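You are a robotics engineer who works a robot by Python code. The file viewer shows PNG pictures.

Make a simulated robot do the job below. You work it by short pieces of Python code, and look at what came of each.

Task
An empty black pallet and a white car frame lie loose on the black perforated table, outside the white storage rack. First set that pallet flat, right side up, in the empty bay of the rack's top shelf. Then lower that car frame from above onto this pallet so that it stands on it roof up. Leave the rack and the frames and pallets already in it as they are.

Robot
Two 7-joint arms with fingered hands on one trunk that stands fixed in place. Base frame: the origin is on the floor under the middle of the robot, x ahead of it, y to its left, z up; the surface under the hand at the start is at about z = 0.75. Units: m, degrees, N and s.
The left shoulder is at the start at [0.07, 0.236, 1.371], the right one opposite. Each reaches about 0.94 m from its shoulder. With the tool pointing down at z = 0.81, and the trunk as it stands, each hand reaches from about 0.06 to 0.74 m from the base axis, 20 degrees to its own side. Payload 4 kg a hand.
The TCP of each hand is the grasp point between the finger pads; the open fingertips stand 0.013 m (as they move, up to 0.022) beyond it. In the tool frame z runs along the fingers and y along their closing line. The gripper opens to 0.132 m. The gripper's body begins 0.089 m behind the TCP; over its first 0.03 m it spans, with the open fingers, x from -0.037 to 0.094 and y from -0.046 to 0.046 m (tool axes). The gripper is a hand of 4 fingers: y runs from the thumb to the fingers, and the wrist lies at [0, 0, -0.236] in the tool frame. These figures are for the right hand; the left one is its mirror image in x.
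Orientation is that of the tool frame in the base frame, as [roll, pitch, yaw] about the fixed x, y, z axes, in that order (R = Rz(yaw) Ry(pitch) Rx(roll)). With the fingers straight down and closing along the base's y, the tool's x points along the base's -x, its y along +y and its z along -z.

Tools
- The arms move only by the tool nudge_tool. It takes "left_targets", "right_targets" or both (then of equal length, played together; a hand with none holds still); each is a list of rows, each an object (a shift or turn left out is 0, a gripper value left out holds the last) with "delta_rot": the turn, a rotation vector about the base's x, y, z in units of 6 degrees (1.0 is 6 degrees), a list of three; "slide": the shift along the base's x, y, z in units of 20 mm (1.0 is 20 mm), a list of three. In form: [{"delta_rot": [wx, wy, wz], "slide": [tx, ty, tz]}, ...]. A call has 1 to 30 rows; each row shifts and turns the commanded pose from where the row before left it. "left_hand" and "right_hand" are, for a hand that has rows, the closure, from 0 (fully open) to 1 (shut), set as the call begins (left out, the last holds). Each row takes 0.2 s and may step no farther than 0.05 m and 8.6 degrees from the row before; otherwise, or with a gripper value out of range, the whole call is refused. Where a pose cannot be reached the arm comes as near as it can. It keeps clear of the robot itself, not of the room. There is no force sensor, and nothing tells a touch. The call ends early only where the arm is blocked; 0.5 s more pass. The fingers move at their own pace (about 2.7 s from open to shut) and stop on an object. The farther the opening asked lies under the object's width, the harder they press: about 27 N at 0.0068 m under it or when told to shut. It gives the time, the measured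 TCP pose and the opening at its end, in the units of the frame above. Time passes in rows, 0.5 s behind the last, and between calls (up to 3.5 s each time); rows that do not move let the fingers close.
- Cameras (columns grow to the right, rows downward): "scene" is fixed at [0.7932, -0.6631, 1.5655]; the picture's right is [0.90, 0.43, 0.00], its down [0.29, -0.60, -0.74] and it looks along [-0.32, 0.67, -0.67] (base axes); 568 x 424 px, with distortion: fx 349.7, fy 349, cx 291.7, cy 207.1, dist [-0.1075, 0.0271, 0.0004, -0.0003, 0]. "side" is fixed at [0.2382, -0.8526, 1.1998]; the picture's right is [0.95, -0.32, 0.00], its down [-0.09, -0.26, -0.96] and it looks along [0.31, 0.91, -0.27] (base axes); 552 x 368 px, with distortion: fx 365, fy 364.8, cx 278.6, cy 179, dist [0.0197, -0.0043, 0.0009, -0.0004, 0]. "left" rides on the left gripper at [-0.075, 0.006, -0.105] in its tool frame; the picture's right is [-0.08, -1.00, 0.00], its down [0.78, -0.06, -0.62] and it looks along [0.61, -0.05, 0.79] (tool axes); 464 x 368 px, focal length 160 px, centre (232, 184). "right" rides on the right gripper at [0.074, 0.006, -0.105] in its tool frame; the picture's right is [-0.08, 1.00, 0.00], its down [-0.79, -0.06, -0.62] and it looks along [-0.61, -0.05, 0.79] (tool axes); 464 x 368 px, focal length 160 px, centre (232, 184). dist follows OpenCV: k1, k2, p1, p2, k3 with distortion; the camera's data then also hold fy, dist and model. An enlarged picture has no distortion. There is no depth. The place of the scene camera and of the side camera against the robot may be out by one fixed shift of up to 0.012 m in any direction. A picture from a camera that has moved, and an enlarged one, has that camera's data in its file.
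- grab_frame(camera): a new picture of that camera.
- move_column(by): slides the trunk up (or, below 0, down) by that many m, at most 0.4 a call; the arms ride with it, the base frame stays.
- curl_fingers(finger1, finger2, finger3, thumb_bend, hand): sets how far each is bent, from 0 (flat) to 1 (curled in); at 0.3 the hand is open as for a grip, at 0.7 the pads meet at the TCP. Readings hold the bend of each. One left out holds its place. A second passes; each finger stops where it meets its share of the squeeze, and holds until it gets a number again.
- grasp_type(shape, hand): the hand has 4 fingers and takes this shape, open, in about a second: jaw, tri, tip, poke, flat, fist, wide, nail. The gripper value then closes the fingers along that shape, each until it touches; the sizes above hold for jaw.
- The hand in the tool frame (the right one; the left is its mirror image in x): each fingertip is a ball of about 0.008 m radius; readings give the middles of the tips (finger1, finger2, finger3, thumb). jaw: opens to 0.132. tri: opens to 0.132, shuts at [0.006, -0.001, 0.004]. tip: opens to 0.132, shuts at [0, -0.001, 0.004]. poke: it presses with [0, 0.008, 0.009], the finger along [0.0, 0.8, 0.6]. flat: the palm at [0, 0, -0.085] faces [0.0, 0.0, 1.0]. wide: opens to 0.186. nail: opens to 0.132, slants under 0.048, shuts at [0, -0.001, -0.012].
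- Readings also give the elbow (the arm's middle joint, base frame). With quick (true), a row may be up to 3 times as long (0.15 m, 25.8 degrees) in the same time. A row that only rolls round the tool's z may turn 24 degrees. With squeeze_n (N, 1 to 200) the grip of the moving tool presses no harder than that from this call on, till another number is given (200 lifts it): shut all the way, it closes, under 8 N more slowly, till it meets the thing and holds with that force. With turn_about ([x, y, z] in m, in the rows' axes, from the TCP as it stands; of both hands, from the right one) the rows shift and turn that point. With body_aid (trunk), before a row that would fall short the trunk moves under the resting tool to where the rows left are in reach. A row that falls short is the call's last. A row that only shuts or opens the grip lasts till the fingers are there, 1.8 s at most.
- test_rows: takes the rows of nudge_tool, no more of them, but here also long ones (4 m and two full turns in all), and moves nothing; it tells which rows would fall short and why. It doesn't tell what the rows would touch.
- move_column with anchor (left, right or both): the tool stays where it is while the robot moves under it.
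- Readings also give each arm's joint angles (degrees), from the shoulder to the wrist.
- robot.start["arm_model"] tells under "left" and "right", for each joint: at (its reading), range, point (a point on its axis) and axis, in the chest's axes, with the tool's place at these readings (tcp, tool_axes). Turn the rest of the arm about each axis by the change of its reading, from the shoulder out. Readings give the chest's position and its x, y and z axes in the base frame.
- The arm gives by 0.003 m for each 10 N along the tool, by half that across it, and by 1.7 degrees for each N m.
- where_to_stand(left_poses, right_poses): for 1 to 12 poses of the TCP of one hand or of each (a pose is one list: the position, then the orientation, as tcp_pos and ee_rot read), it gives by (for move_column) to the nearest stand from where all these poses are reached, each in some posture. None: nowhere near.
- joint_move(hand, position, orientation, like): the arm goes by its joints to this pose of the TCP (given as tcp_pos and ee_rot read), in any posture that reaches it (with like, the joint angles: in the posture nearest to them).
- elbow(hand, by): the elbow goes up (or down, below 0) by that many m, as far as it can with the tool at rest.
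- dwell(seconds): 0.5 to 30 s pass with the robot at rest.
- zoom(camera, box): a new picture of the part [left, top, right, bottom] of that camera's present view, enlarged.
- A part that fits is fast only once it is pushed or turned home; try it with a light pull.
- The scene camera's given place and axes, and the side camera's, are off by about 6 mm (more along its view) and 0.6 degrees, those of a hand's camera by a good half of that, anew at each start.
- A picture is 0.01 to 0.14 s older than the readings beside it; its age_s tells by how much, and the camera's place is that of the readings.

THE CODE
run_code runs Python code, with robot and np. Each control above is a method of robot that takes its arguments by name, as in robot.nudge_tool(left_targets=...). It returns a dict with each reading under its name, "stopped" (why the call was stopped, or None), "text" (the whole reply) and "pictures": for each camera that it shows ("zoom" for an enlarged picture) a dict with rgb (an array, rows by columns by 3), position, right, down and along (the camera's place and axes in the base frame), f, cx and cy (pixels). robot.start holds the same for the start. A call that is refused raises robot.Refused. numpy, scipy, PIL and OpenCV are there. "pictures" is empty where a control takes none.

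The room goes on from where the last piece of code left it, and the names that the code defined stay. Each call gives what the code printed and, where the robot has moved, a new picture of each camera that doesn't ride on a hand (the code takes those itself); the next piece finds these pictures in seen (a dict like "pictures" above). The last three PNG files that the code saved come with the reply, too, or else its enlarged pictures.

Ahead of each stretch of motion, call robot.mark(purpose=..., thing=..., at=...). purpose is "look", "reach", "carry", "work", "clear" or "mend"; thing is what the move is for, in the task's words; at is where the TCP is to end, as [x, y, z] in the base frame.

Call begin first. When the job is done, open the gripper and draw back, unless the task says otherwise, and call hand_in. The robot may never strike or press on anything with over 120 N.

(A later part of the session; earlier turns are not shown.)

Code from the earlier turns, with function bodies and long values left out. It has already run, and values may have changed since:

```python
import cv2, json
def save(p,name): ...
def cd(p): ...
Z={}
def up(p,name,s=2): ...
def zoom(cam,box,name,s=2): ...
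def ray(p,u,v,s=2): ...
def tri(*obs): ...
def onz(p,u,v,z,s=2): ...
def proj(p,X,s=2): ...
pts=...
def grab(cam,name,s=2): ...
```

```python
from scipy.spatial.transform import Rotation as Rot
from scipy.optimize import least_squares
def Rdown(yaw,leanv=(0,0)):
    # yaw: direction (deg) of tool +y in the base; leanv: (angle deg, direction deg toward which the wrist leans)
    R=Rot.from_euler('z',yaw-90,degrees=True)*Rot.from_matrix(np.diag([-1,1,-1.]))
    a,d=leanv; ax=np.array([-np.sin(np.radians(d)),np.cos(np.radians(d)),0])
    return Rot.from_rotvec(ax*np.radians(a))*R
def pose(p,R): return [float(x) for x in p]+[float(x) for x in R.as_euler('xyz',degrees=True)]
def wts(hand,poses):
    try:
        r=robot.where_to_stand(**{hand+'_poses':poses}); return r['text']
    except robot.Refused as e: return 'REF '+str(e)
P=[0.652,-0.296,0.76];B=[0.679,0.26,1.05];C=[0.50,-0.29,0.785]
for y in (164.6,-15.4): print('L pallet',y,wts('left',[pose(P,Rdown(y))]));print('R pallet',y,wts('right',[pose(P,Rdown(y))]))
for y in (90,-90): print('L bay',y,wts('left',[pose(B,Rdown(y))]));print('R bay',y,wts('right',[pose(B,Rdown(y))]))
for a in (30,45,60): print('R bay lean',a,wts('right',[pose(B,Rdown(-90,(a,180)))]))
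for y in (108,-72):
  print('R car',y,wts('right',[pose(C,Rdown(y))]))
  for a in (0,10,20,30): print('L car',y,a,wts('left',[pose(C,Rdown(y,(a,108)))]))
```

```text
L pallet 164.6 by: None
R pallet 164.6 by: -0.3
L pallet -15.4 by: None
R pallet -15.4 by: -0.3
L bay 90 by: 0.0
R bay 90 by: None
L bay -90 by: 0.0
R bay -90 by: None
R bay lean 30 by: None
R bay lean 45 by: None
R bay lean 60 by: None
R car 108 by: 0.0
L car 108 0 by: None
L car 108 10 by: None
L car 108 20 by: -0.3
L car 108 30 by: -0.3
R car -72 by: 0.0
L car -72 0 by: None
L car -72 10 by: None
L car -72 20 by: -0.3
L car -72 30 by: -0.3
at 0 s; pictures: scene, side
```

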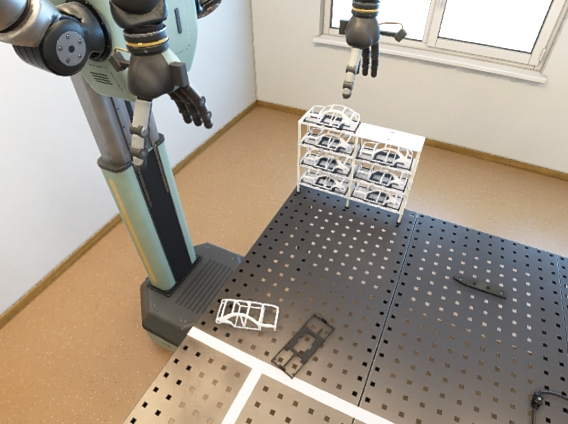

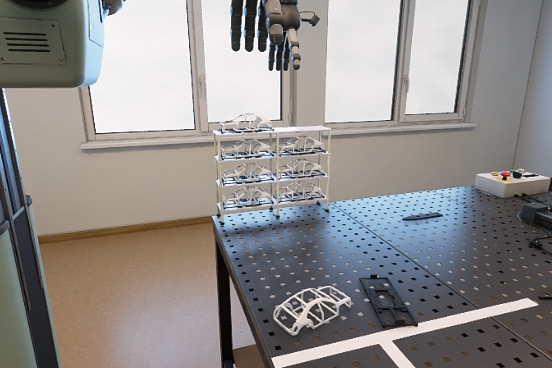

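```python
AM=robot.start['arm_model']
CH0=np.array(robot.start['chest position']); CHR=np.array(robot.start['chest axes']).T
def fk(hand,q,dz=0,full=False):
    m=AM[hand]; R=np.eye(3); t=np.zeros(3); P=[]
    for i in range(7):
        a=np.array(m['axis'][i]);a=a/np.linalg.norm(a);p=np.array(m['point'][i])
        P.append(R@p+t)
        Ri=Rot.from_rotvec(a*np.radians(q[i]-m['at'][i])).as_matrix()
        t=t+R@(p-Ri@p); R=R@Ri
    pos=R@np.array(m['tcp'])+t; Rt=R@np.array(m['tool_axes']).T
    o=CH0+[0,0,dz]
    if full: return CHR@pos+o,CHR@Rt,[CHR@x+o for x in P]
    return CHR@pos+o,CHR@Rt
def ik(hand,p,R,q0,dz=0,w=2e-5,margin=1):
    rg=np.array(AM[hand]['range']); R=R.as_matrix() if isinstance(R,Rot) else R
    q0=np.clip(np.array(q0,float),rg[:,0]+margin+.01,rg[:,1]-margin-.01)
    def f(q):
        a,b=fk(hand,q,dz); return np.r_[a-p,0.2*Rot.from_matrix(b@R.T).as_rotvec(),w*(q-q0)]
    s=least_squares(f,q0,bounds=(rg[:,0]+margin,rg[:,1]-margin),max_nfev=60)
    return s.x,np.linalg.norm(s.fun[:6])
def follow(hand,q0,p0,R0,p1,R1,dz0=0,dz1=0,n=8,rv=None):
    if rv is None: rv=(R1*R0.inv()).as_rotvec()
    q=q0;worst=0
    for k in range(1,n+1):
        s=k/n; q,e=ik(hand,np.array(p0)*(1-s)+np.array(p1)*s,Rot.from_rotvec(rv*s)*R0,q,dz0*(1-s)+dz1*s); worst=max(worst,e)
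    return q,worst
for h in('left','right'): print(fk(h,AM[h]['at']))
rng=np.random.default_rng(0)
def allik(hand,p,R,dz,n=12):
    rg=np.array(AM[hand]['range']); out=[]
    for i in range(n):
        q,e=ik(hand,np.array(p),R,rng.uniform(rg[:,0],rg[:,1]),dz,w=1e-6)
        if e<1e-3: out.append(q)
    return out
import time;t=time.time()
for dz in(0,-0.1,-0.2,-0.3):
    for nm,h,p,R in(('Rpal','right',P,Rdown(164.6)),('Rpal2','right',P,Rdown(-15.4)),('Lbay','left',B,Rdown(90)),('Lbay2','left',B,Rdown(-90)),('Lmid','left',[.55,0,.76],Rdown(90)),('Rmid','right',[.55,0,.76],Rdown(90))):
        o=allik(h,p,R,dz,6); print(dz,nm,len(o),[np.round(x).astype(int).tolist() for x in o[:3]])
print(time.time()-t)
```

```text
(array([0.5823, 0.1439, 1.233 ]), array([[-1.    ,  0.001 ,  0.0017],
       [ 0.001 ,  1.    ,  0.0001],
       [-0.0017,  0.0001, -1.    ]]))
(array([ 0.388 , -0.2865,  1.2579]), array([[-1.    ,  0.0004,  0.0024],
       [ 0.0004,  1.    ,  0.0008],
       [-0.0024,  0.0008, -1.    ]]))
0 Rpal 3 [[65, 6, -146, 14, -39, 41, -32], [65, 6, -146, 14, -39, 41, -32], [46, 10, -8, 23, -32, -65, -137]]
0 Rpal2 3 [[57, 9, -19, 3, -36, -52, 49], [55, 0, 25, 9, 38, -55, -32], [53, 10, -17, 11, -38, -56, 51]]
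0 Lbay 3 [[107, -13, 137, 60, 60, 35, -49], [96, -16, 110, 49, 80, 16, -33], [95, 21, -105, 47, -83, 12, -154]]
0 Lbay2 2 [[107, 18, -137, 59, -61, 34, 44], [95, -17, 105, 47, 83, 12, 149]]
0 Lmid 3 [[29, -8, -25, 52, -33, -80, 148], [64, -5, -106, 39, -61, -7, -134], [25, -10, -24, 56, -13, -82, 129]]
0 Rmid 2 [[60, -5, -94, 36, -64, -16, 38], [55, -4, -78, 35, -66, -30, 28]]
-0.1 Rpal 4 [[71, 22, -87, 34, -73, -7, -64], [75, 22, -104, 39, -67, 6, -55], [89, -6, 146, 53, 40, 29, 44]]
-0.1 Rpal2 2 [[76, 22, -106, 40, -66, 7, 126], [68, 21, -76, 31, -75, -15, 111]]
-0.1 Lbay 1 [[120, 15, -146, 62, -59, 47, -134]]
-0.1 Lbay2 2 [[116, 17, -136, 57, -70, 41, 38], [109, -14, 120, 50, 83, 30, 147]]
-0.1 Lmid 3 [[25, -14, -12, 69, -46, -100, 152], [26, -10, -34, 70, 40, -100, 85], [88, -4, -131, 68, -50, 13, -103]]
-0.1 Rmid 5 [[61, 3, -74, 55, -83, -31, 46], [81, 1, -116, 64, -63, 3, 66], [73, 3, -101, 60, -72, -9, 58]]
-0.2 Rpal 5 [[43, 10, -19, 61, 60, -113, 144], [80, -17, 88, 50, 83, -7, 73], [79, 29, -86, 50, -83, -7, -54]]
-0.2 Rpal2 4 [[79, 29, -86, 50, -83, -7, 126], [45, -2, 28, 61, -61, -113, 55], [38, 1, 12, 70, -21, -109, 24]]
-0.2 Lbay 1 [[123, 9, -146, 48, -77, 56, -151]]
-0.2 Lbay2 2 [[124, -5, 145, 50, 74, 58, 144], [121, 9, -142, 44, -83, 54, 24]]
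-0.2 Lmid 3 [[27, -10, -28, 85, 10, -114, 109], [81, 6, -94, 71, -82, -7, -115], [25, -14, -19, 85, -11, -114, 123]]
-0.2 Rmid 1 [[87, 6, -104, 74, -76, 1, 68]]
-0.3 Rpal 2 [[109, -14, 132, 69, 61, 30, 50], [97, 31, -105, 60, -83, 11, -45]]
-0.3 Rpal2 2 [[96, -19, 104, 60, 83, 11, -116], [99, -18, 108, 61, 80, 15, -117]]
-0.3 Lbay 0 []
-0.3 Lbay2 0 []
-0.3 Lmid 2 [[96, 7, -99, 79, -83, 8, -108], [96, 7, -99, 79, -83, 8, -108]]
-0.3 Rmid 1 [[102, 6, -107, 81, -76, 14, 75]]
13.516286611557007
at 0 s; pictures: none, as the robot has not moved
```

```python
camof=lambda n:{'sc':'scene','si':'side','L0':'left','R0':'right'}[n[:2]]
OBS={
'FL':[('sc_pal',169,592),('si_pal',491,686),('R0_pal',209,262),('L0_obj',515,340)],
'FR':[('sc_pal',412,804),('si_pal',906,668),('R0_pal',185,423),('L0_obj',637,199)],
'RL':[('sc_pal',663,40),('si_pal',209,121),('R0_pal',664,343),('L0_obj',250,211)],
'RR':[('sc_pal',898,213),('si_pal',547,109),('R0_pal',617,495),('L0_obj',364,43)],
'slotN':[('sc_top2',574,457),('si_top2',568,353),('L0_bay',530,305),('R0_rack',700,551)],
'slotF':[('sc_top2',617,371),('si_top2',507,331),('L0_bay',256,276),('R0_rack',819,546)],
'postNM':[('si_top2',269,373),('L0_nb',577,31),('R0_rack',826,379)],
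'postFR':[('sc_top2',983,420),('si_top2',782,307),('R0_rack',705,684)],
'npRN':[('sc_top1',826,477),('si_top1',831,353),('L0_nb',557,76)],
'npRF':[('sc_top1',896,358),('L0_nb',237,62)],
'postNL':[('sc_top1',182,357),('si_top1',159,409),('L0_nb',643,697)],
'tape1':[('R0_pal',100,180),('L0_obj',526,412)],
'tape2':[('R0_pal',113,249),('L0_obj',561,359),('sc_pal',70,741)],
'sillR':[('sc_car',331,494),('si_car',539,621)],
}
def corr(p,c,hand):
    # c: 3 shift + 3 rotvec(deg); for hand cameras in camera axes, for fixed ones in base axes
    q=dict(p); A=np.array([p['right'],p['down'],p['along']]).T
    U,_,Vt=np.linalg.svd(A);A=U@Vt
    Rr=Rot.from_rotvec(np.radians(c[3:6])).as_matrix()
    if hand: q['position']=np.array(p['position'])+A@c[:3]; A=A@Rr
    else: q['position']=np.array(p['position'])+c[:3]; A=Rr@A
    q['right'],q['down'],q['along']=A.T; return q
cams=['scene','side','left','right']
names=list(OBS)
X0=np.array([tri(*OBS[n])[0] for n in names])
def res(x):
    C={c:x[6*i:6*i+6] for i,c in enumerate(cams)}; sh=x[24:27]; X=x[27:].reshape(-1,3); r=[]
    ZZ={n:corr(Z[n],C[camof(n)],camof(n) in('left','right')) for n in Z}
    for n,Xi in zip(names,X):
        for im,u,v in OBS[n]: r+=list((proj(ZZ[im],Xi)-[u,v])/1.5)
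    for c in('scene','side'): r+=list((C[c][:3]-sh)/0.004)+list(C[c][3:]/0.35)
    for c in('left','right'): r+=list(C[c][:3]/0.002)+list(C[c][3:]/0.25)
    r+=list(sh/0.006)
    return np.array(r)
s=least_squares(res,np.r_[np.zeros(27),X0.ravel()],x_scale='jac')
CAL={c:s.x[6*i:6*i+6] for i,c in enumerate(cams)}
print(CAL,s.x[24:27],s.cost,np.abs(s.fun).max())
for n,Xi in zip(names,s.x[27:].reshape(-1,3)): print(n,Xi)
```

```text
{'scene': array([-0.0025,  0.0019, -0.0047, -0.1837, -0.0814, -0.1655]), 'side': array([-0.0061, -0.0038,  0.0014,  0.1925,  0.4145,  0.206 ]), 'left': array([-0.    ,  0.0011, -0.0012,  0.2536, -0.0615, -0.0357]), 'right': array([ 0.0001, -0.0005,  0.0015,  0.0501, -0.1946, -0.0834])} [-0.0035 -0.0008 -0.0014] 16.887767289439957 1.8282404976458413
FL [ 0.596  -0.3629  0.7539]
FR [ 0.659  -0.38    0.7541]
RL [ 0.6398 -0.2027  0.7534]
RR [ 0.7031 -0.2201  0.7535]
slotN [0.6751 0.2428 1.0358]
slotF [0.6753 0.2893 1.036 ]
postNM [0.5848 0.2271 1.0373]
postFR [0.7651 0.3019 1.037 ]
npRN [0.5763 0.2312 1.0424]
npRF [0.5743 0.2983 1.0427]
postNL [0.3999 0.2273 1.0379]
tape1 [ 0.5648 -0.3964  0.7493]
tape2 [ 0.5907 -0.3964  0.7492]
sillR [ 0.4717 -0.3235  0.7482]
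at 0 s; pictures: none, as the robot has not moved
```

```python
ZR={n:Z[n] for n in Z}   # raw
def applycal():
    for n in ZR:
        c=CAM.get(n) or camof(n); Z[n]=corr(ZR[n],CAL[c],c in('left','right'))
CAM={}
applycal()
def zoom(cam,box,name,s=2,out=True):
    p=robot.zoom(camera=cam,box=box)['pictures']['zoom']; ZR[name]=p; CAM[name]=cam; Z[name]=corr(p,CAL[cam],cam in('left','right'))
    if out: up(p,name+'.png',s)
    return Z[name]
def grab(cam,name,s=2,out=True):
    p=robot.grab_frame(camera=cam)['pictures'][cam]; ZR[name]=p; CAM[name]=cam; Z[name]=corr(p,CAL[cam],cam in('left','right'))
    if out: up(p,name+'.png',s)
    return Z[name]
car={'sillF_R':[('sc_car',632,529),('si_car',849,457)],'sillR_R':[('sc_car',331,494),('si_car',539,621)],
'frontbot_R':[('sc_car',797,535),('si_car',985,370)],
'roofF_R':[('sc_car',478,349),('si_car',648,250),('R0_car',362,471)],
'roofF_L':[('sc_car',514,205),('si_car',503,155),('R0_car',475,425)],
'roofR_R':[('sc_car',308,329),('si_car',467,340),('R0_car',312,346)],
'roofR_L':[('sc_car',342,188),('si_car',325,235),('R0_car',430,296)],
'cowl_R':[('sc_car',616,442),('si_car',803,293),('R0_car',380,549)],
'cowl_L':[('sc_car',655,231),('si_car',597,161),('R0_car',531,490)],
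'deck_R':[('sc_car',188,376),('si_car',360,495),('R0_car',256,254)],
'deck_L':[('sc_car',240,184),('si_car',170,346),('R0_car',415,182)],
'Btop_R':[('sc_car',404,362),('si_car',598,308)],
'Bmid_R':[('sc_car',434,462),('si_car',656,437)],
'Bbot_R':[('sc_car',440,498),('si_car',657,540)],
'winR_R':[('sc_car',252,406),('si_car',464,492)],
'frontTop_R':[('sc_car',797,487),('si_car',988,260)],
}
CP={k:tri(*o) for k,o in car.items()}
ax=np.mean([CP[a+'_L'][0]-CP[a+'_R'][0] for a in('roofF','roofR','cowl','deck')],0); ay=ax/np.linalg.norm(ax); print('lat',ay,np.degrees(np.arctan2(ay[1],ay[0])))
d=CP['sillF_R'][0]-CP['sillR_R'][0]; print('sill',np.degrees(np.arctan2(d[1],d[0])))
mids=np.array([(CP[a+'_L'][0]+CP[a+'_R'][0])/2 for a in('roofF','roofR','cowl','deck')]); print(mids); d=mids[2]-mids[3];print(np.degrees(np.arctan2(d[1],d[0])))
th=np.radians(19); Rc=Rot.from_euler('z',th).as_matrix(); Oc=(mids[0]+mids[1])/2; Oc[2]=0.748; print(Oc)
for k,(X,e) in CP.items(): print(k,np.round(Rc.T@(X-Oc)*1000,1),np.round(np.array(e)*1000,1))
```

```text
lat [-0.3123  0.95   -0.0068] 108.19668373096724
sill 18.089192677023103
[[ 0.4943 -0.2833  0.793 ]
 [ 0.458  -0.2949  0.7925]
 [ 0.5224 -0.2734  0.7758]
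 [ 0.433  -0.3034  0.7798]]
18.534949453651027
[ 0.4762 -0.2891  0.748 ]
sillF_R [ 52.1 -32.1   0.3] [0.4 0.4]
sillR_R [-15.5 -31.    0.3] [0.3 0.3]
frontbot_R [ 88.2 -29.1  -0.5] [0.3 0.3]
roofF_R [ 18.6 -18.3  45.4] [0.4 0.2 0.4]
roofF_L [19.5 17.5 44.5] [0.6 0.5 0.1]
roofR_R [-19.2 -17.4  44.5] [0.7 0.4 0.7]
roofR_L [-18.9  18.2  44.5] [0.7 0.9 0.6]
cowl_R [ 48.5 -25.4  27.7] [1.2 1.2 0.5]
cowl_L [49.1 25.1 27.8] [0.3 0.3 0.4]
deck_R [-45.7 -23.6  32. ] [0.4 0.2 0.5]
deck_L [-45.3  24.8  31.6] [0.7 0.9 0.7]
Btop_R [  3.5 -22.4  43.7] [0.6 0.6]
Bmid_R [  9.6 -31.3  21.6] [0.7 0.7]
Bbot_R [  9.4 -31.2   3.6] [0.4 0.4]
winR_R [-30.  -28.6  29.4] [0.9 0.9]
frontTop_R [ 88.7 -28.5  20. ] [0. 0.]
at 0 s; pictures: none, as the robot has not moved
```

```python
def chain(hand,dz,wps):
    q=np.array(AM[hand]['at']); p,R=fk(hand,q,dz); R=Rot.from_matrix(R); yaw=90
    for pp,y in wps:
        R1=Rdown(y); q,e=follow(hand,q,p,R,pp,R1,dz,dz,6,rv=np.array([0,0,np.radians(y-yaw)])); p,R,yaw=pp,R1,y
        print(' ',hand,pp,y,np.round(q).astype(int),round(e,4),np.round(fk(hand,q,dz,True)[2][3],2))
for dz in(-0.06,-0.1,-0.13):
    print(dz)
    chain('right',dz,[([.649,-.291,.85],164.7),([.649,-.291,.768],164.7),([.55,-.02,.768],90),([.49,-.285,.9],108),([.49,-.285,.8],108),([.55,-.02,.8],270)])
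    chain('left',dz,[([.55,-.02,.88],90),([.55,-.02,.768],90),([.62,.1,1.13],90),([.675,.266,1.14],90),([.675,.266,1.056],90)])
```

```text
-0.06
  right [0.649, -0.291, 0.85] 164.7 [-65 146  22  93 -23  12 -16] 0.0858 [ 0.35 -0.42  1.41]
  right [0.649, -0.291, 0.768] 164.7 [-65 146  15  97 -14   6 -15] 0.1423 [ 0.35 -0.42  1.41]
  right [0.55, -0.02, 0.768] 90 [-65 146  30 117 -16  -3  71] 0.2115 [ 0.35 -0.42  1.41]
  right [0.49, -0.285, 0.9] 108 [-63 146  28 108 -40   8  47] 0.1705 [ 0.35 -0.42  1.42]
  right [0.49, -0.285, 0.8] 108 [-65 146  14 110 -19   1  45] 0.058 [ 0.35 -0.42  1.41]
  right [0.55, -0.02, 0.8] 270 [ -65  146   32  117  -19   -2 -108] 0.1901 [ 0.35 -0.42  1.41]
  left [0.55, -0.02, 0.88] 90 [  95   -2 -123   74  -59   14 -102] 0.0 [0.42 0.2  1.32]
  left [0.55, -0.02, 0.768] 90 [  82   -7 -130   59  -52   12 -107] 0.0 [0.41 0.17 1.24]
  left [0.62, 0.1, 1.13] 90 [ 121   10 -124   72  -73   37 -121] 0.0 [0.38 0.27 1.47]
  left [0.675, 0.266, 1.14] 90 [ 121   15 -141   57  -72   47 -144] 0.0 [0.38 0.31 1.47]
  left [0.675, 0.266, 1.056] 90 [ 114   19 -137   61  -66   38 -139] 0.0 [0.39 0.33 1.43]
-0.1
  right [0.649, -0.291, 0.85] 164.7 [-65 146  27  90 -30  15 -18] 0.0637 [ 0.35 -0.42  1.37]
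  right [0.649, -0.291, 0.768] 164.7 [-65 146  18  95 -18   9 -15] 0.1132 [ 0.35 -0.42  1.37]
  right [0.55, -0.02, 0.768] 90 [-65 146  33 117 -19  -2  73] 0.185 [ 0.35 -0.42  1.37]
  right [0.49, -0.285, 0.9] 108 [-60 141  34 110 -49  10  46] 0.1446 [ 0.33 -0.44  1.39]
  right [0.49, -0.285, 0.8] 108 [-65 146  19 109 -27   4  46] 0.0285 [ 0.35 -0.42  1.37]
  right [0.55, -0.02, 0.8] 270 [ -65  146   36  116  -22   -1 -106] 0.1655 [ 0.35 -0.41  1.37]
  left [0.55, -0.02, 0.88] 90 [  99   -1 -121   77  -61   16 -101] 0.0 [0.42 0.2  1.31]
  left [0.55, -0.02, 0.768] 90 [  87   -5 -128   65  -54   12 -105] 0.0 [0.41 0.18 1.23]
  left [0.62, 0.1, 1.13] 90 [ 125    8 -125   69  -76   42 -124] 0.0 [0.37 0.26 1.45]
  left [0.675, 0.266, 1.14] 90 [ 124   12 -145   53  -75   54 -148] 0.0 [0.37 0.29 1.44]
  left [0.675, 0.266, 1.056] 90 [ 117   17 -138   60  -69   42 -141] 0.0 [0.38 0.32 1.41]
-0.13
  right [0.649, -0.291, 0.85] 164.7 [-65 146  31  88 -36  18 -19] 0.0501 [ 0.35 -0.42  1.34]
  right [0.649, -0.291, 0.768] 164.7 [-65 146  21  94 -21  11 -16] 0.0933 [ 0.35 -0.42  1.34]
  right [0.55, -0.02, 0.768] 90 [-65 146  36 116 -22  -1  74] 0.1667 [ 0.35 -0.41  1.34]
  right [0.49, -0.285, 0.9] 108 [-56 140  36 112 -53  12  46] 0.1271 [ 0.32 -0.45  1.37]
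  right [0.49, -0.285, 0.8] 108 [-65 146  25 108 -35   6  47] 0.0096 [ 0.35 -0.42  1.34]
  right [0.55, -0.02, 0.8] 270 [ -65  146   39  116  -26    0 -105] 0.1488 [ 0.35 -0.41  1.35]
  left [0.55, -0.02, 0.88] 90 [ 103    0 -119   79  -63   18 -100] 0.0 [0.41 0.21 1.3 ]
  left [0.55, -0.02, 0.768] 90 [  91   -4 -126   69  -56   13 -103] 0.0 [0.42 0.19 1.23]
  left [0.62, 0.1, 1.13] 90 [ 127    6 -126   66  -79   46 -127] 0.0 [0.36 0.25 1.44]
  left [0.675, 0.266, 1.14] 90 [ 123    8 -146   44  -83   57 -158] 0.0006 [0.37 0.27 1.41]
  left [0.675, 0.266, 1.056] 90 [ 118   17 -135   55  -76   42 -147] 0.0 [0.38 0.31 1.38]
at 0 s; pictures: none, as the robot has not moved
```

```python
dz=-0.08
q0=np.array(AM['right']['at']); Ppre=np.array([.649,-.291,.86]); Rp=Rdown(164.7)
sols=allik('right',Ppre,Rp,dz,30)
for q in sorted(sols,key=lambda q:q[2]):
    path=np.array([fk('right',q0+(q-q0)*s,dz)[0] for s in np.linspace(0,1,21)])
    d=(path[-1]-path[0]);d/=np.linalg.norm(d); dev=np.linalg.norm(np.cross(path-path[0],d),axis=1).max()
    out=[];qq=q;p=Ppre;R=Rp;yaw=164.7
    for pp,y in [([.649,-.291,.768],164.7),([.55,-.02,.768],90),([.49,-.285,.9],108),([.49,-.285,.8],108),([.55,-.02,.8],270)]:
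        R1=Rdown(y); qq,e=follow('right',qq,p,R,pp,R1,dz,dz,4,rv=np.array([0,0,np.radians(y-yaw)])); p,R,yaw=pp,R1,y; out.append(round(e,3))
    print(np.round(q).astype(int),'dev',round(dev,2),'minz',path[:,2].min().round(2),out,np.round(qq).astype(int))
```

```text
[  98   23 -138   63  -51   25  -29] dev 0.14 minz 0.82 [np.float64(0.0), np.float64(0.0), np.float64(0.0), np.float64(0.0), np.float64(0.0)] [  96   -4 -140   75  -42   17  -96]
[  93   26 -125   60  -61   18  -37] dev 0.16 minz 0.82 [np.float64(0.0), np.float64(0.0), np.float64(0.0), np.float64(0.0), np.float64(0.0)] [  90    1 -128   73  -53   11 -105]
[ 81  28 -96  52 -77   0 -51] dev 0.21 minz 0.84 [np.float64(0.0), np.float64(0.0), np.float64(0.0), np.float64(0.0), np.float64(0.0)] [  87    3 -121   71  -59    6 -109]
[ 79  28 -91  51 -79  -3 -52] dev 0.21 minz 0.84 [np.float64(0.0), np.float64(0.0), np.float64(0.0), np.float64(0.0), np.float64(0.0)] [  87    3 -121   71  -59    6 -109]
[ 78  28 -89  50 -80  -5 -53] dev 0.22 minz 0.84 [np.float64(0.0), np.float64(0.0), np.float64(0.0), np.float64(0.0), np.float64(0.0)] [  87    3 -121   71  -59    6 -109]
[ 77  28 -86  50 -81  -7 -54] dev 0.22 minz 0.84 [np.float64(0.0), np.float64(0.0), np.float64(0.0), np.float64(0.0), np.float64(0.0)] [  87    3 -121   71  -59    6 -109]
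[ 75  28 -81  48 -83 -11 -56] dev 0.23 minz 0.84 [np.float64(0.0), np.float64(0.0), np.float64(0.0), np.float64(0.0), np.float64(0.0)] [  87    3 -121   71  -59    6 -109]
[ 75  28 -80  48 -83 -11 -56] dev 0.23 minz 0.84 [np.float64(0.0), np.float64(0.0), np.float64(0.0), np.float64(0.0), np.float64(0.0)] [  87    3 -121   71  -59    6 -109]
[  48    8  -24   48   83 -112  124] dev 0.59 minz 0.86 [np.float64(0.0), np.float64(0.11), np.float64(0.119), np.float64(0.107), np.float64(0.069)] [  27   -7  -36   75   43 -105   83]
[  42    8  -16   61   59 -109  145] dev 0.54 minz 0.86 [np.float64(0.0), np.float64(0.11), np.float64(0.119), np.float64(0.107), np.float64(0.069)] [  27   -7  -36   75   43 -105   83]
[  40    7  -14   63   52 -108  150] dev 0.53 minz 0.86 [np.float64(0.0), np.float64(0.11), np.float64(0.119), np.float64(0.107), np.float64(0.069)] [  27   -7  -36   75   43 -105   83]
[  37    6   -7   68   34 -107  165] dev 0.51 minz 0.86 [np.float64(0.0), np.float64(0.11), np.float64(0.119), np.float64(0.107), np.float64(0.069)] [  27   -7  -36   75   43 -105   83]
[  37    6   -4   69   26 -107  171] dev 0.5 minz 0.86 [np.float64(0.0), np.float64(0.11), np.float64(0.119), np.float64(0.107), np.float64(0.069)] [  27   -7  -36   75   43 -105   83]
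[  35    3    4   71    1 -106 -171] dev 0.47 minz 0.86 [np.float64(0.0), np.float64(0.0), np.float64(0.035), np.float64(0.022), np.float64(0.022)] [  35  -15   -6   55  -83 -101 -171]
[  35    3    5   71   -1 -106 -169] dev 0.47 minz 0.86 [np.float64(0.0), np.float64(0.0), np.float64(0.035), np.float64(0.022), np.float64(0.022)] [  35  -15   -6   55  -83 -101 -171]
[  46    0   28   54  -74 -111 -113] dev 0.47 minz 0.86 [np.float64(0.0), np.float64(0.0), np.float64(0.035), np.float64(0.022), np.float64(0.022)] [  35  -15   -6   55  -83 -101 -171]
[ 87 -17 112  56  70  10  64] dev 0.71 minz 0.84 [np.float64(0.0), np.float64(0.048), np.float64(0.065), np.float64(0.0), np.float64(0.064)] [ 71 -22  98   3  82  13  18]
[101  -9 145  66  42  30  41] dev 0.7 minz 0.8 [np.float64(0.0), np.float64(0.048), np.float64(0.065), np.float64(0.0), np.float64(0.064)] [ 71 -22  98   3  82  13  18]
at 0 s; pictures: none, as the robot has not moved
```

```python
LAST={}
def rep(r,hands=('left','right')):
    LAST.update({k:v for k,v in r.items() if k not in('pictures','text')})
    print('t',r.get('time_s'),'stopped',r['stopped'])
    for h in hands:
        if h+'_tcp_pos' in r: print(h,r[h+'_tcp_pos'],r[h+'_ee_rot'],'w',r[h+'_width'],'q',r[h+'_joint angles'],'\n   tips',r[h+'_fingertips'],r[h+'_bend'])
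    print('chest',r.get('chest position'))
robot.mark(purpose='reach',thing='empty black pallet',at=[0.649,-0.291,0.77])
r=robot.move_column(by=-0.08); rep(r)
ps=pose([.649,-.291,.88],Rdown(164.7))
r=robot.joint_move(hand='right',position=ps[:3],orientation=ps[3:],like=[93,26,-125,60,-61,18,-37]); rep(r); print(r['text'][:300])
grab('right','R1')
```

```text
t 1.5 stopped None
left [0.5861, 0.1419, 1.1516] [179.9, -0.1, 180.0] w 0.132 q [127.3, 19.0, -120.7, 83.7, -77.6, 36.5, -121.0] 
   tips [[-0.0231, 0.0744, 0.0046], [0.0, 0.0742, 0.0049], [0.0231, 0.074, 0.0047], [0.0004, -0.076, 0.0029]] [0.3, 0.3, 0.3, 0.3]
right [0.3914, -0.2879, 1.1769] [179.9, -0.1, 180.0] w 0.1319 q [-7.3, 141.9, 23.7, 130.7, -56.0, 42.5, 69.3] 
   tips [[0.0229, 0.074, 0.0053], [0.0001, 0.0743, 0.0059], [-0.0226, 0.0735, 0.0054], [0.0003, -0.0751, 0.0037]] [0.3, 0.3, 0.3, 0.3]
chest [0.004, 0.0, 1.2912]
t 7.2 stopped None
left [0.5856, 0.1436, 1.1512] [179.9, -0.1, 180.0] w 0.132 q [127.5, 19.2, -120.6, 84.0, -77.7, 36.4, -120.9] 
   tips [[-0.0231, 0.0744, 0.0046], [0.0, 0.0742, 0.0049], [0.0231, 0.074, 0.0047], [0.0004, -0.076, 0.0029]] [0.3, 0.3, 0.3, 0.3]
right [0.6488, -0.2917, 0.8798] [180.0, 0.1, -105.4] w 0.1319 q [95.1, 27.9, -122.8, 63.1, -64.1, 17.1, -36.7] 
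   tips [[0.0229, 0.074, 0.0053], [0.0001, 0.0743, 0.0059], [-0.0226, 0.0735, 0.0054], [0.0003, -0.0751, 0.0037]] [0.3, 0.3, 0.3, 0.3]
chest [0.0048, -0.0007, 1.2894]
time_s: 7.2
left_tcp_pos: [0.5856, 0.1436, 1.1512]
left_ee_rot: [179.9, -0.1, 180.0]
left_width: 0.132
left_shape: jaw
left_bend: [0.3, 0.3, 0.3, 0.3]
left_fingertips: [[-0.0231, 0.0744, 0.0046], [0.0, 0.0742, 0.0049], [0.0231, 0.074, 0.0047], [0.0004, -0.076, 0.0029]]
left_joint angles: [127.5, 19.
at 7 s; pictures: scene, side, R1.png
```

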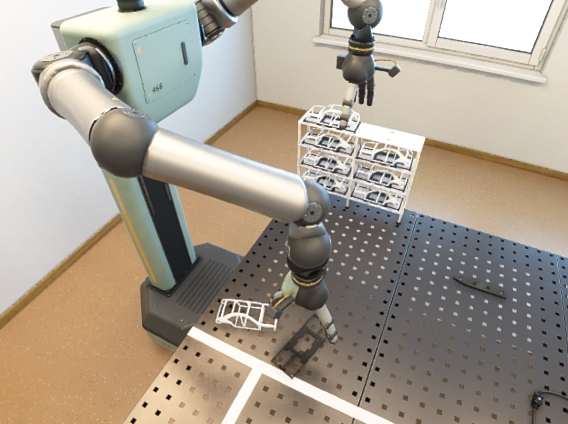

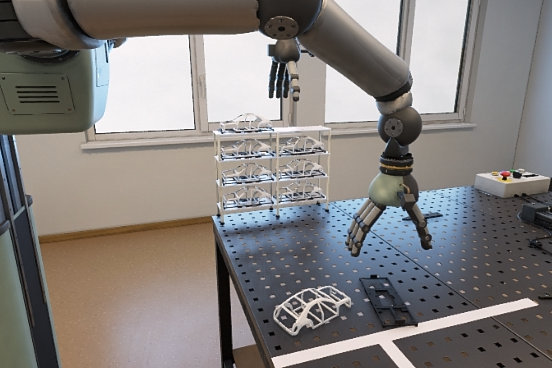

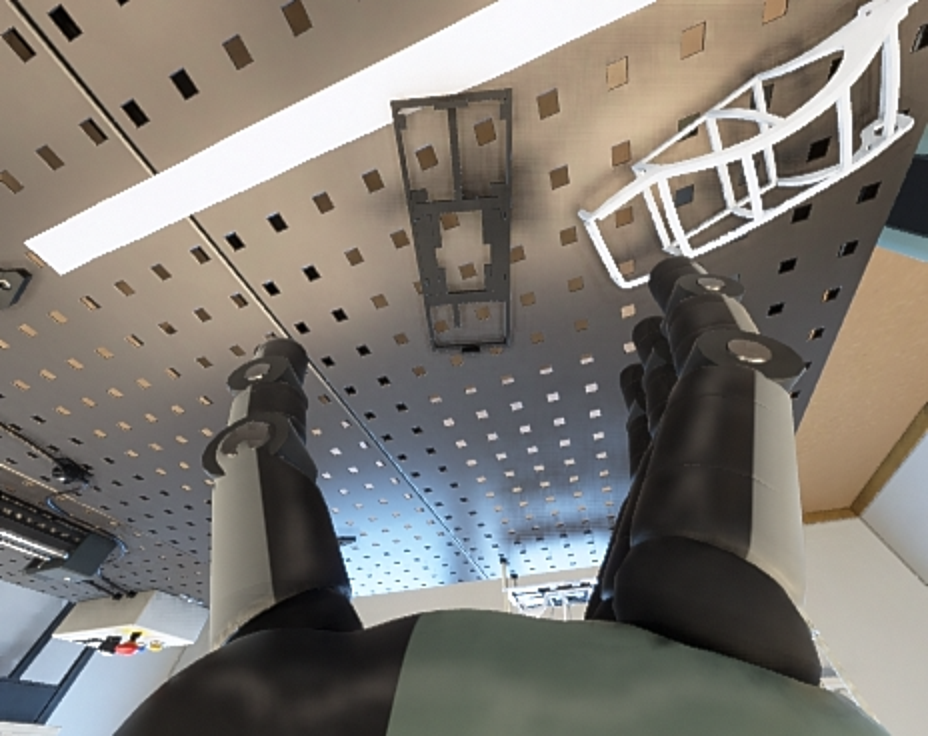

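```python
zoom('right',[180,38,290,112],'R1_a'); zoom('right',[180,108,290,182],'R1_b'); zoom('side',[335,180,450,270],'si_hand1')
```

```text
at 7 s; pictures: R1_a.png, R1_b.png, si_hand1.png
```

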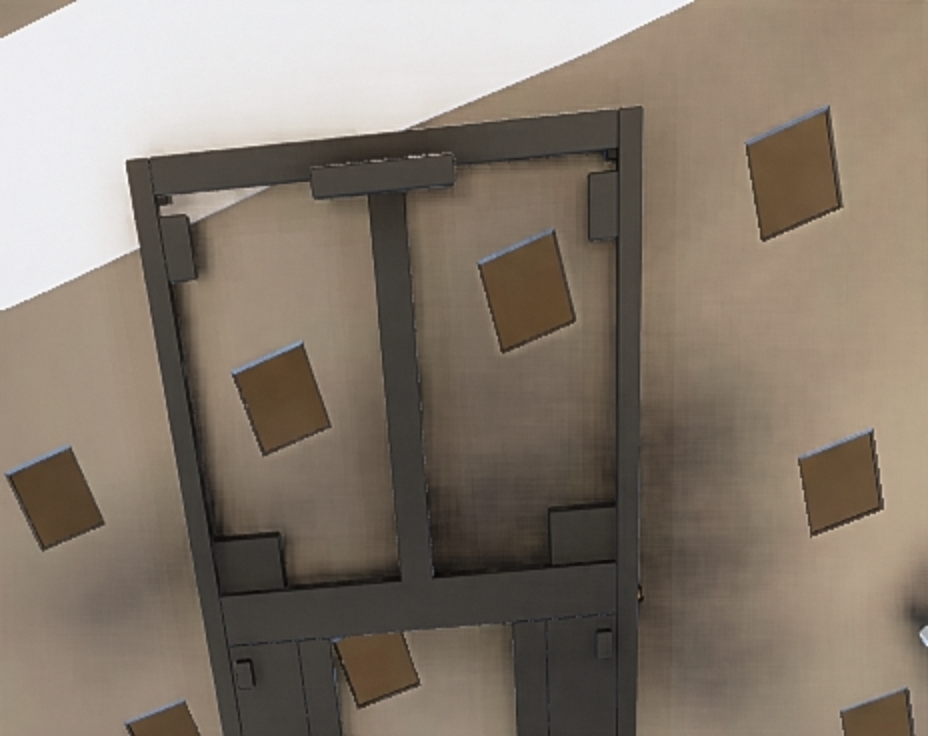

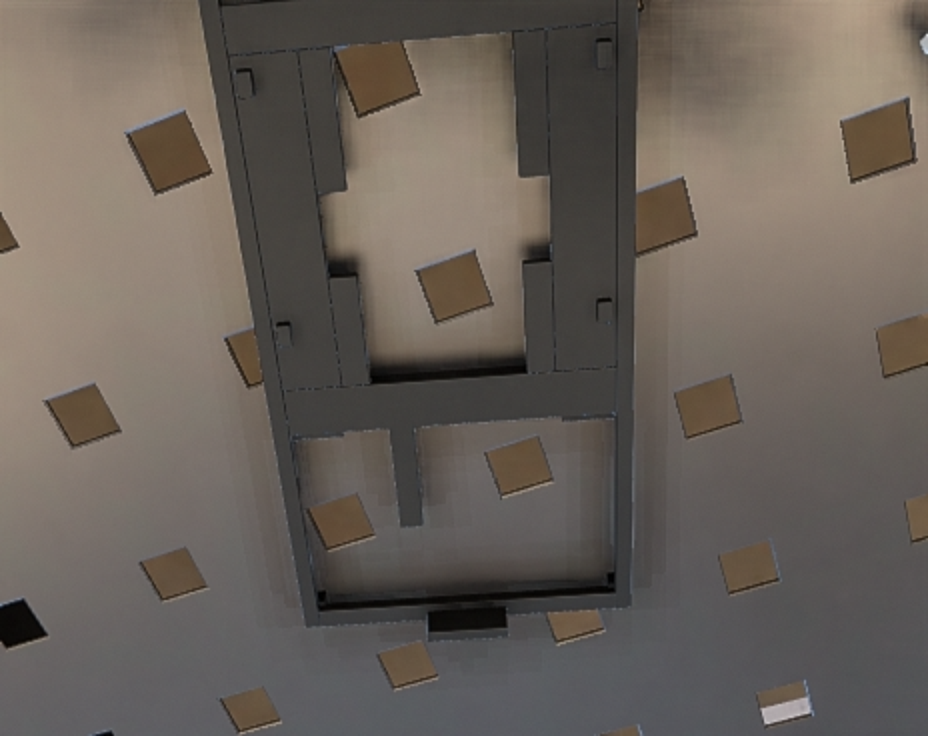

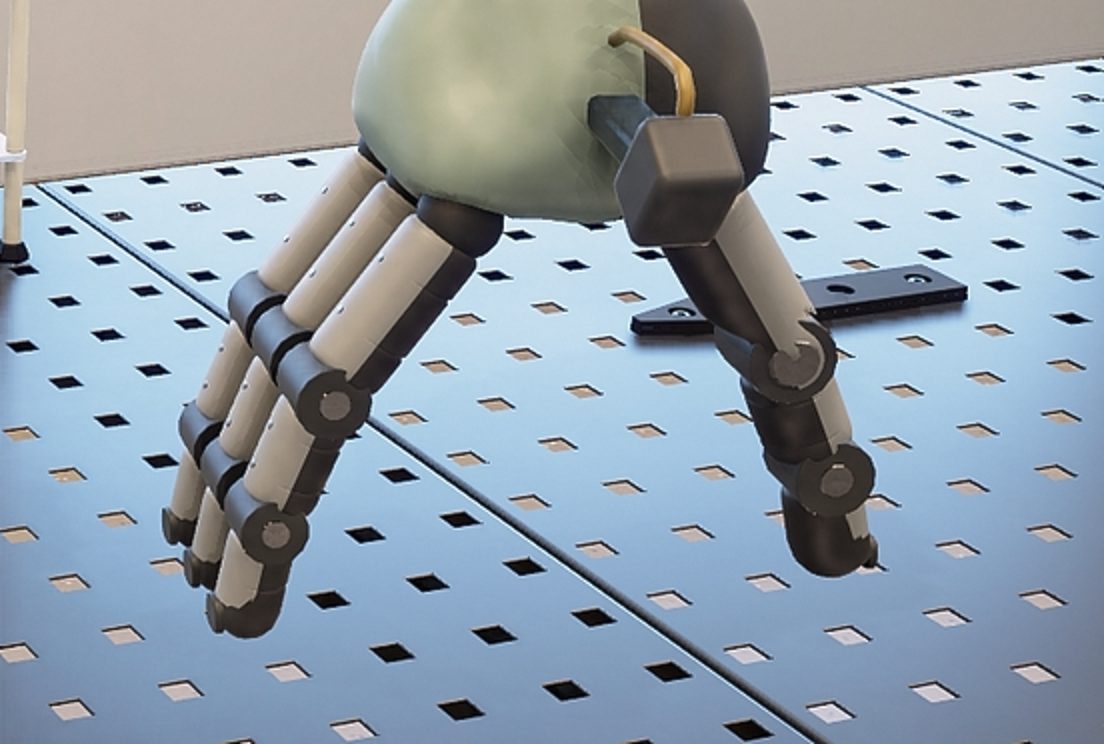

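```python
from scipy.ndimage import map_coordinates, gaussian_filter
for n,u,v in [('R1_a',281,398),('R1_a',527,290),('R1_a',794,173),('R1_a',841,482),('R1_b',454,286),('R1_b',519,466),('R1_b',708,406),('R1_b',82,414),('sc_pal',281,583),('sc_pal',442,660),('sc_pal',587,344),('sc_pal',124,507)]:
    print(n,onz(n,u,v,0.748))
for c in [(746,143),(829,106),(843,207),(762,241)]: print(onz('R1_a',*c,0.748))
for k,o in {'FR':('R1_a',127,160),'FL':('R1_a',643,106),'RR':('R1_b',306,626),'RL':('R1_b',631,606)}.items(): print(k,onz(*o,0.754),tri(o,*OBS[k])[0])
```

```text
R1_a [ 0.6538 -0.3511  0.748 ]
R1_a [ 0.6165 -0.351   0.748 ]
R1_a [ 0.5791 -0.3509  0.748 ]
R1_a [ 0.5793 -0.313   0.748 ]
R1_b [ 0.6539 -0.2755  0.748 ]
R1_b [ 0.654  -0.2376  0.748 ]
R1_b [ 0.6168 -0.2376  0.748 ]
R1_b [ 0.7283 -0.2759  0.748 ]
sc_pal [ 0.6148 -0.3495  0.748 ]
sc_pal [ 0.6516 -0.3495  0.748 ]
sc_pal [ 0.6518 -0.2749  0.748 ]
sc_pal [ 0.5778 -0.3493  0.748 ]
[ 0.5845 -0.3561  0.748 ]
[ 0.5736 -0.3561  0.748 ]
[ 0.5736 -0.3452  0.748 ]
[ 0.5846 -0.3453  0.748 ]
FR [ 0.6614 -0.3818  0.754 ] [ 0.6593 -0.3805  0.7545]
FL [ 0.5971 -0.3643  0.754 ] [ 0.5965 -0.3633  0.7537]
RR [ 0.7056 -0.2204  0.754 ] [ 0.7037 -0.22    0.7534]
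RL [ 0.6416 -0.2028  0.754 ] [ 0.6403 -0.2025  0.753 ]
at 7 s; pictures: none, as the robot has not moved
```

```python
GRID=np.array([0.6525,-0.3500,0.7485,0.0,0.0,0.0,0.037]) # x,y,z, rx,ry,rz(deg), pitch
def gpt(G,ij):
    ij=np.atleast_2d(ij).astype(float); return G[:3]+Rot.from_rotvec(np.radians(G[3:6])).apply(np.c_[ij*G[6],np.zeros(len(ij))])
def detect(name,G=None,rng_=0.003,hs=0.0053,cam=None):
    G=GRID if G is None else G; p=cam or Z[name]; im=np.asarray(p['rgb']).astype(float); H,W=im.shape[:2]; out=[]
    st=0.0002; n=int((hs+rng_+0.002)/st); g=np.arange(-n,n+1)*st; k=int(round(hs/st)); m=int(rng_/st)
    for i in range(-6,4):
      for j in range(-1,18):
        c=gpt(G,[i,j])[0]
        if (c-p['position'])@p['along']<0.03: continue
        XX,YY=np.meshgrid(g,g); P3=np.c_[c[0]+XX.ravel(),c[1]+YY.ravel(),np.full(XX.size,c[2])]
        cs=proj(p,P3[[0,2*n,-1,-2*n-1]],1)
        if cs.min()<1 or cs[:,0].max()>W-2 or cs[:,1].max()>H-2: continue
        uv=proj(p,P3,1)
        pat=np.stack([map_coordinates(im[...,ch],[uv[:,1],uv[:,0]],order=1).reshape(XX.shape) for ch in range(3)],-1)
        # difference from the surrounding sheet colour
        ring=np.concatenate([pat[0],pat[-1],pat[:,0],pat[:,-1]]); bg=np.median(ring,0); sd=np.percentile(np.linalg.norm(ring-bg,axis=1),97)
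        D=np.linalg.norm(pat-bg,axis=2); inner=np.median(D[n-k//2:n+k//2,n-k//2:n+k//2])
        if inner<2.0*sd+4: continue
        M=(D>max(0.5*inner,sd*1.2)).astype(np.uint8); M=cv2.morphologyEx(M,cv2.MORPH_CLOSE,np.ones((5,5),np.uint8))
        cn=max(cv2.findContours(M,cv2.RETR_EXTERNAL,cv2.CHAIN_APPROX_NONE)[0],key=cv2.contourArea)
        M=np.zeros_like(M);cv2.drawContours(M,[cn],-1,1,-1); ys,xs=np.nonzero(M)
        wx,wy=xs.std()*np.sqrt(12)*st,ys.std()*np.sqrt(12)*st
        if abs(wx-0.0107)>0.0007 or abs(wy-0.0107)>0.0007 or abs(M.sum()*st*st/(wx*wy)-1)>0.04: continue
        X=c+[g[xs].mean(),g[ys].mean(),0]; out.append((i,j,*proj(p,X,2),wx,wy,*(X-c)[:2]))
    return np.array(out).reshape(-1,8)
zoom('scene',[215,195,395,330],'sc_tab',out=False); zoom('side',[215,205,375,300],'si_tab',out=False)
HOL={}
for n in ['sc_pal','sc_car','sc_tab','si_pal','si_car','si_tab','si_rackfoot','L0_obj','L0_bay','L0_nb','R0_car','R0_pal','R1_a','R1_b']:
    h=detect(n); HOL[n]=h
    if len(h): print(n,len(h),(h[:,4:].mean(0)*1000).round(2),(h[:,6:].std(0)*1000).round(2))
    else: print(n,0)
```

```text
sc_pal 10 [11.05 10.56 -0.77  1.05] [0.25 0.69]
sc_car 11 [10.84 10.66 -0.33  1.7 ] [0.12 0.92]
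sc_tab 16 [10.74 10.63 -0.61  3.64] [0.27 0.77]
si_pal 10 [10.42 10.3  -1.9   0.01] [0.78 0.79]
si_car 4 [10.56 10.52  0.17  1.64] [0.46 0.94]
si_tab 22 [10.5  10.59 -0.    3.26] [0.52 0.77]
si_rackfoot 0
L0_obj 16 [10.88 10.98 -0.16  2.21] [0.5  1.04]
L0_bay 0
L0_nb 0
R0_car 20 [10.92 10.53 -0.16  2.18] [0.26 1.13]
R0_pal 24 [10.59 10.44 -0.72  2.05] [0.46 1.14]
R1_a 1 [11.09 10.92  0.82 -0.66] [0. 0.]
R1_b 3 [11.09 10.74  1.57  1.3 ] [0.13 0.74]
at 7 s; pictures: 051_zoom.png, 052_zoom.png
```

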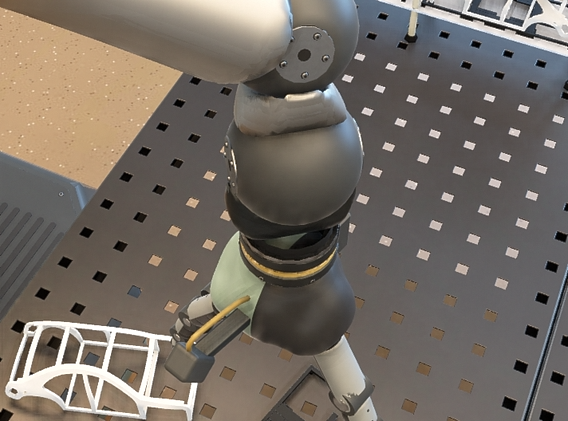

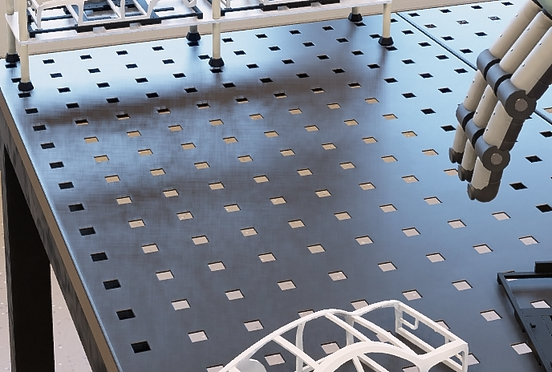

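```python
GRID=np.array([0.6520,-0.3500,0.7485,0.0,0.0,0.0,0.0371,0.0376])
def gpt(G,ij):
    ij=np.atleast_2d(ij).astype(float); return G[:3]+Rot.from_rotvec(np.radians(G[3:6])).apply(np.c_[ij*G[6:8],np.zeros(len(ij))])
OBS['FR'].append(('R1_a',127,160));OBS['FL'].append(('R1_a',643,106));OBS['RR'].append(('R1_b',306,626));OBS['RL'].append(('R1_b',631,606))
MANH={'R1_a':[(0,0,281,398),(-1,0,527,290),(-2,0,794,173),(-2,1,841,482),(1,0,55,498)],
      'R1_b':[(0,2,454,286),(0,3,519,466),(-1,3,708,406),(2,2,82,414),(1,1,168,152),(-2,2,878,140),(2,3,173,574),(-1,4,749,567),(1,4,408,665),(2,4,251,710)]}
def cam_of(n): return CAM.get(n) or camof(n)
def grp(n): return n.split('_')[0] if cam_of(n) in('left','right') else None
VP={}
def camview(n,C,V):
    c=cam_of(n); h=c in('left','right'); return corr(ZR[n],C[c]+(V.get(grp(n),np.zeros(6)) if h else 0),h)
def runBA(verbose=True):
    global CAL,VP,GRID,PTS
    names=list(OBS); X0=np.array([tri(*OBS[n])[0] for n in names])
    HH={n:h[:,:4] for n,h in HOL.items() if len(h)}
    for n,h in MANH.items(): HH[n]=np.array(h,float)
    used=set(HH)|{o[0] for v in OBS.values() for o in v}; gs=sorted({grp(n) for n in used if grp(n)})
    def un(x):
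        C={c:x[6*i:6*i+6] for i,c in enumerate(cams)}; k=35; V={g:x[k+6*i:k+6*i+6] for i,g in enumerate(gs)}
        return C,x[24:27],x[27:35],V,x[k+6*len(gs):].reshape(-1,3)
    def res(x):
        C,sh,G,V,X=un(x); r=[]; ZZ={n:camview(n,C,V) for n in used}
        for n,Xi in zip(names,X):
            for im,u,v in OBS[n]: r+=list((proj(ZZ[im],Xi)-[u,v])/1.5)
        for n,h in HH.items(): r+=list(((proj(ZZ[n],gpt(G,h[:,:2]))-h[:,2:4])/1.0).ravel())
        for c in('scene','side'): r+=list((C[c][:3]-sh)/0.004)+list(C[c][3:]/0.35)
        for c in('left','right'): r+=list(C[c][:3]/0.002)+list(C[c][3:]/0.25)
        for g in gs: r+=list(V[g][:3]/0.0005)+list(V[g][3:]/0.08)
        r+=list(sh/0.006)+list(G[3:5]/0.03)
        return np.array(r)
    x0=np.r_[np.concatenate([CAL[c] for c in cams]),np.zeros(3),GRID,np.concatenate([VP.get(g,np.zeros(6)) for g in gs]),X0.ravel()]
    s=least_squares(res,x0,x_scale='jac',loss='soft_l1',f_scale=2)
    CAL,sh,GRID,VP,X=un(s.x); PTS=dict(zip(names,X))
    for n in ZR: Z[n]=camview(n,CAL,VP)
    if verbose:
        sd=np.sqrt(np.diag(np.linalg.pinv(s.jac.T@s.jac)))
        print('cost',s.cost,len(s.fun),'\nCAL',CAL,'\nGRID',GRID,sd[27:35],'\nVP',VP)
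        for n,h in HH.items(): print(n,len(h),np.sqrt(((proj(Z[n],gpt(GRID,h[:,:2]))-h[:,2:4])**2).mean()).round(2),end='; ')
        print()
        for n in names: print(n,PTS[n])
for n in list(HOL): HOL[n]=detect(n)
runBA(False)
for n in list(HOL): HOL[n]=detect(n,rng_=0.0015)
runBA()
```

```text
cost 55.37875919872633 513 
CAL {'scene': array([-0.0032,  0.0037, -0.0025, -0.2649, -0.2671, -0.1624]), 'side': array([-0.0078, -0.0012,  0.0052, -0.0468,  0.1323,  0.0712]), 'left': array([-0.0003, -0.0003, -0.0026,  0.1158,  0.1254, -0.094 ]), 'right': array([ 0.    , -0.0004,  0.002 , -0.2146, -0.1571, -0.0931])} 
GRID [ 0.6539 -0.3497  0.751  -0.0003  0.0015 -0.1025  0.0368  0.0374] [0.001  0.0009 0.0019 0.0287 0.0289 0.1316 0.0001 0.0001] 
VP {'L0': array([-0.    , -0.    , -0.0001,  0.0116,  0.0125, -0.0095]), 'R0': array([-0.0001, -0.0001,  0.0001,  0.0031, -0.0077, -0.0175]), 'R1': array([ 0.0001,  0.    , -0.    , -0.0235, -0.0077,  0.0081])}
sc_pal 13 0.36; sc_car 12 0.31; sc_tab 11 0.59; si_pal 10 0.85; si_car 6 0.98; si_tab 43 0.31; si_rackfoot 11 0.32; L0_obj 18 0.28; R0_car 19 0.14; R0_pal 26 0.15; R1_a 5 0.3; R1_b 10 0.51; 
FL [ 0.5981 -0.3628  0.7571]
FR [ 0.6612 -0.3799  0.7575]
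RL [ 0.6419 -0.2029  0.7565]
RR [ 0.7052 -0.2202  0.7567]
slotN [0.6762 0.2422 1.0374]
slotF [0.6763 0.2884 1.0375]
postNM [0.5861 0.2266 1.0385]
postFR [0.7661 0.3011 1.0388]
npRN [0.5776 0.2307 1.0436]
npRF [0.5757 0.2973 1.0439]
postNL [0.4013 0.2265 1.0385]
tape1 [ 0.5674 -0.3963  0.752 ]
tape2 [ 0.5931 -0.3963  0.7521]
sillR [ 0.4739 -0.3232  0.7506]
at 7 s; pictures: none, as the robot has not moved
```

```python
def meas(h): return np.array(LAST[h+'_tcp_pos']),Rot.from_euler('xyz',LAST[h+'_ee_rot'],degrees=True)
CMD={'right':(np.array([.649,-.291,.88]),Rdown(164.7)),'left':(np.array([0.5858,0.1432,1.1513]),Rdown(90))}
def ease(n):
    s=np.linspace(0,1,n+1); return s if n<3 else 0.35*s+0.65*(0.5-0.5*np.cos(np.pi*s))
def mkpath(h,wps,n,rv=None,R1=None,rspan=(0,1),smooth=True):
    # positions along a smoothed polyline through wps, turn rv (rotvec, rad) spread over rspan of the way
    p0,R0=CMD[h]; pts=np.array([p0]+[np.array(w,float) for w in wps])
    if smooth and len(pts)>2:
        for _ in range(3):
            new=[pts[0]]
            for k in range(1,len(pts)-1):
                a,b,c=pts[k-1],pts[k],pts[k+1]; d=min(0.25*np.linalg.norm(a-b),0.25*np.linalg.norm(c-b),0.03)
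                new+=[b+(a-b)/np.linalg.norm(a-b)*d,b+(c-b)/np.linalg.norm(c-b)*d]
            pts=np.array(new+[pts[-1]])
    L=np.r_[0,np.cumsum(np.linalg.norm(np.diff(pts,axis=0),axis=1))]; L=L/max(L[-1],1e-9)
    if rv is None: rv=np.zeros(3) if R1 is None else (R1*R0.inv()).as_rotvec()
    S=ease(n); P_=np.array([[np.interp(s,L,pts[:,k]) for k in range(3)] for s in S])
    T=np.clip((np.linspace(0,1,n+1)-rspan[0])/(rspan[1]-rspan[0]),0,1)
    rows=[{'slide':((P_[i+1]-P_[i])/0.02).tolist(),'delta_rot':(np.degrees(rv)*(T[i+1]-T[i])/6).tolist()} for i in range(n)]
    return rows
def endpose(h,rows,start=None):
    p,R=start or CMD[h]
    for r in rows: p=p+0.02*np.array(r.get('slide',[0,0,0])); R=Rot.from_rotvec(np.radians(6*np.array(r.get('delta_rot',[0,0,0]))))*R
    return p,R
def go(left=None,right=None,test=False,**kw):
    a={}
    n=max(len(left or []),len(right or []))
    for h,rows in(('left',left),('right',right)):
        if rows: a[h+'_targets']=list(rows)+[{'slide':[0,0,0]}]*(n-len(rows))
    if test:
        for k,v in a.items(): print(k,len(v),'max step',max(np.linalg.norm(r.get('slide',0))*0.02 for r in v).round(4),max(np.linalg.norm(r.get('delta_rot',0))*6 for r in v).round(1))
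        print(robot.test_rows(**a)['text']); return
    r=robot.nudge_tool(**a,**kw)
    hs=[h for h in('left','right') if h+'_targets' in a]
    for h in hs: CMD[h]=endpose(h,a[h+'_targets'])
    rep(r,hs)
    for h in hs:
        p,R=meas(h); print('  cmd',CMD[h][0],'err mm',((p-CMD[h][0])*1000).round(1),'deg',np.degrees((R*CMD[h][1].inv()).as_rotvec()).round(2))
    return r
clo=lambda w:1-w/0.132
robot.mark(purpose='reach',thing='empty black pallet',at=[0.6516,-0.2915,0.773])
r=go(right=mkpath('right',[[.6516,-.2915,.787]],6),right_hand=clo(0.084))
zoom('side',[342,268,434,330],'si_g1'); zoom('scene',[258,310,353,381],'sc_g1'); grab('right','R2')
```

```text
t 9.0 stopped None
right [0.6516, -0.2902, 0.7871] [180.0, 0.1, -105.4] w 0.084 q [83.9, 22.2, -124.5, 50.1, -56.7, 17.6, -39.5] 
   tips [[0.0222, 0.0489, 0.005], [-0.0004, 0.0492, 0.0053], [-0.0231, 0.0486, 0.0053], [0.0002, -0.0516, 0.0027]] [0.45, 0.45, 0.45, 0.44]
chest [0.0048, -0.0007, 1.2894]
  cmd [ 0.6516 -0.2915  0.787 ] err mm [0.  1.3 0.1] deg [ 0.1  -0.03 -0.1 ]
at 9 s; pictures: scene, side, si_g1.png, sc_g1.png, R2.png
```

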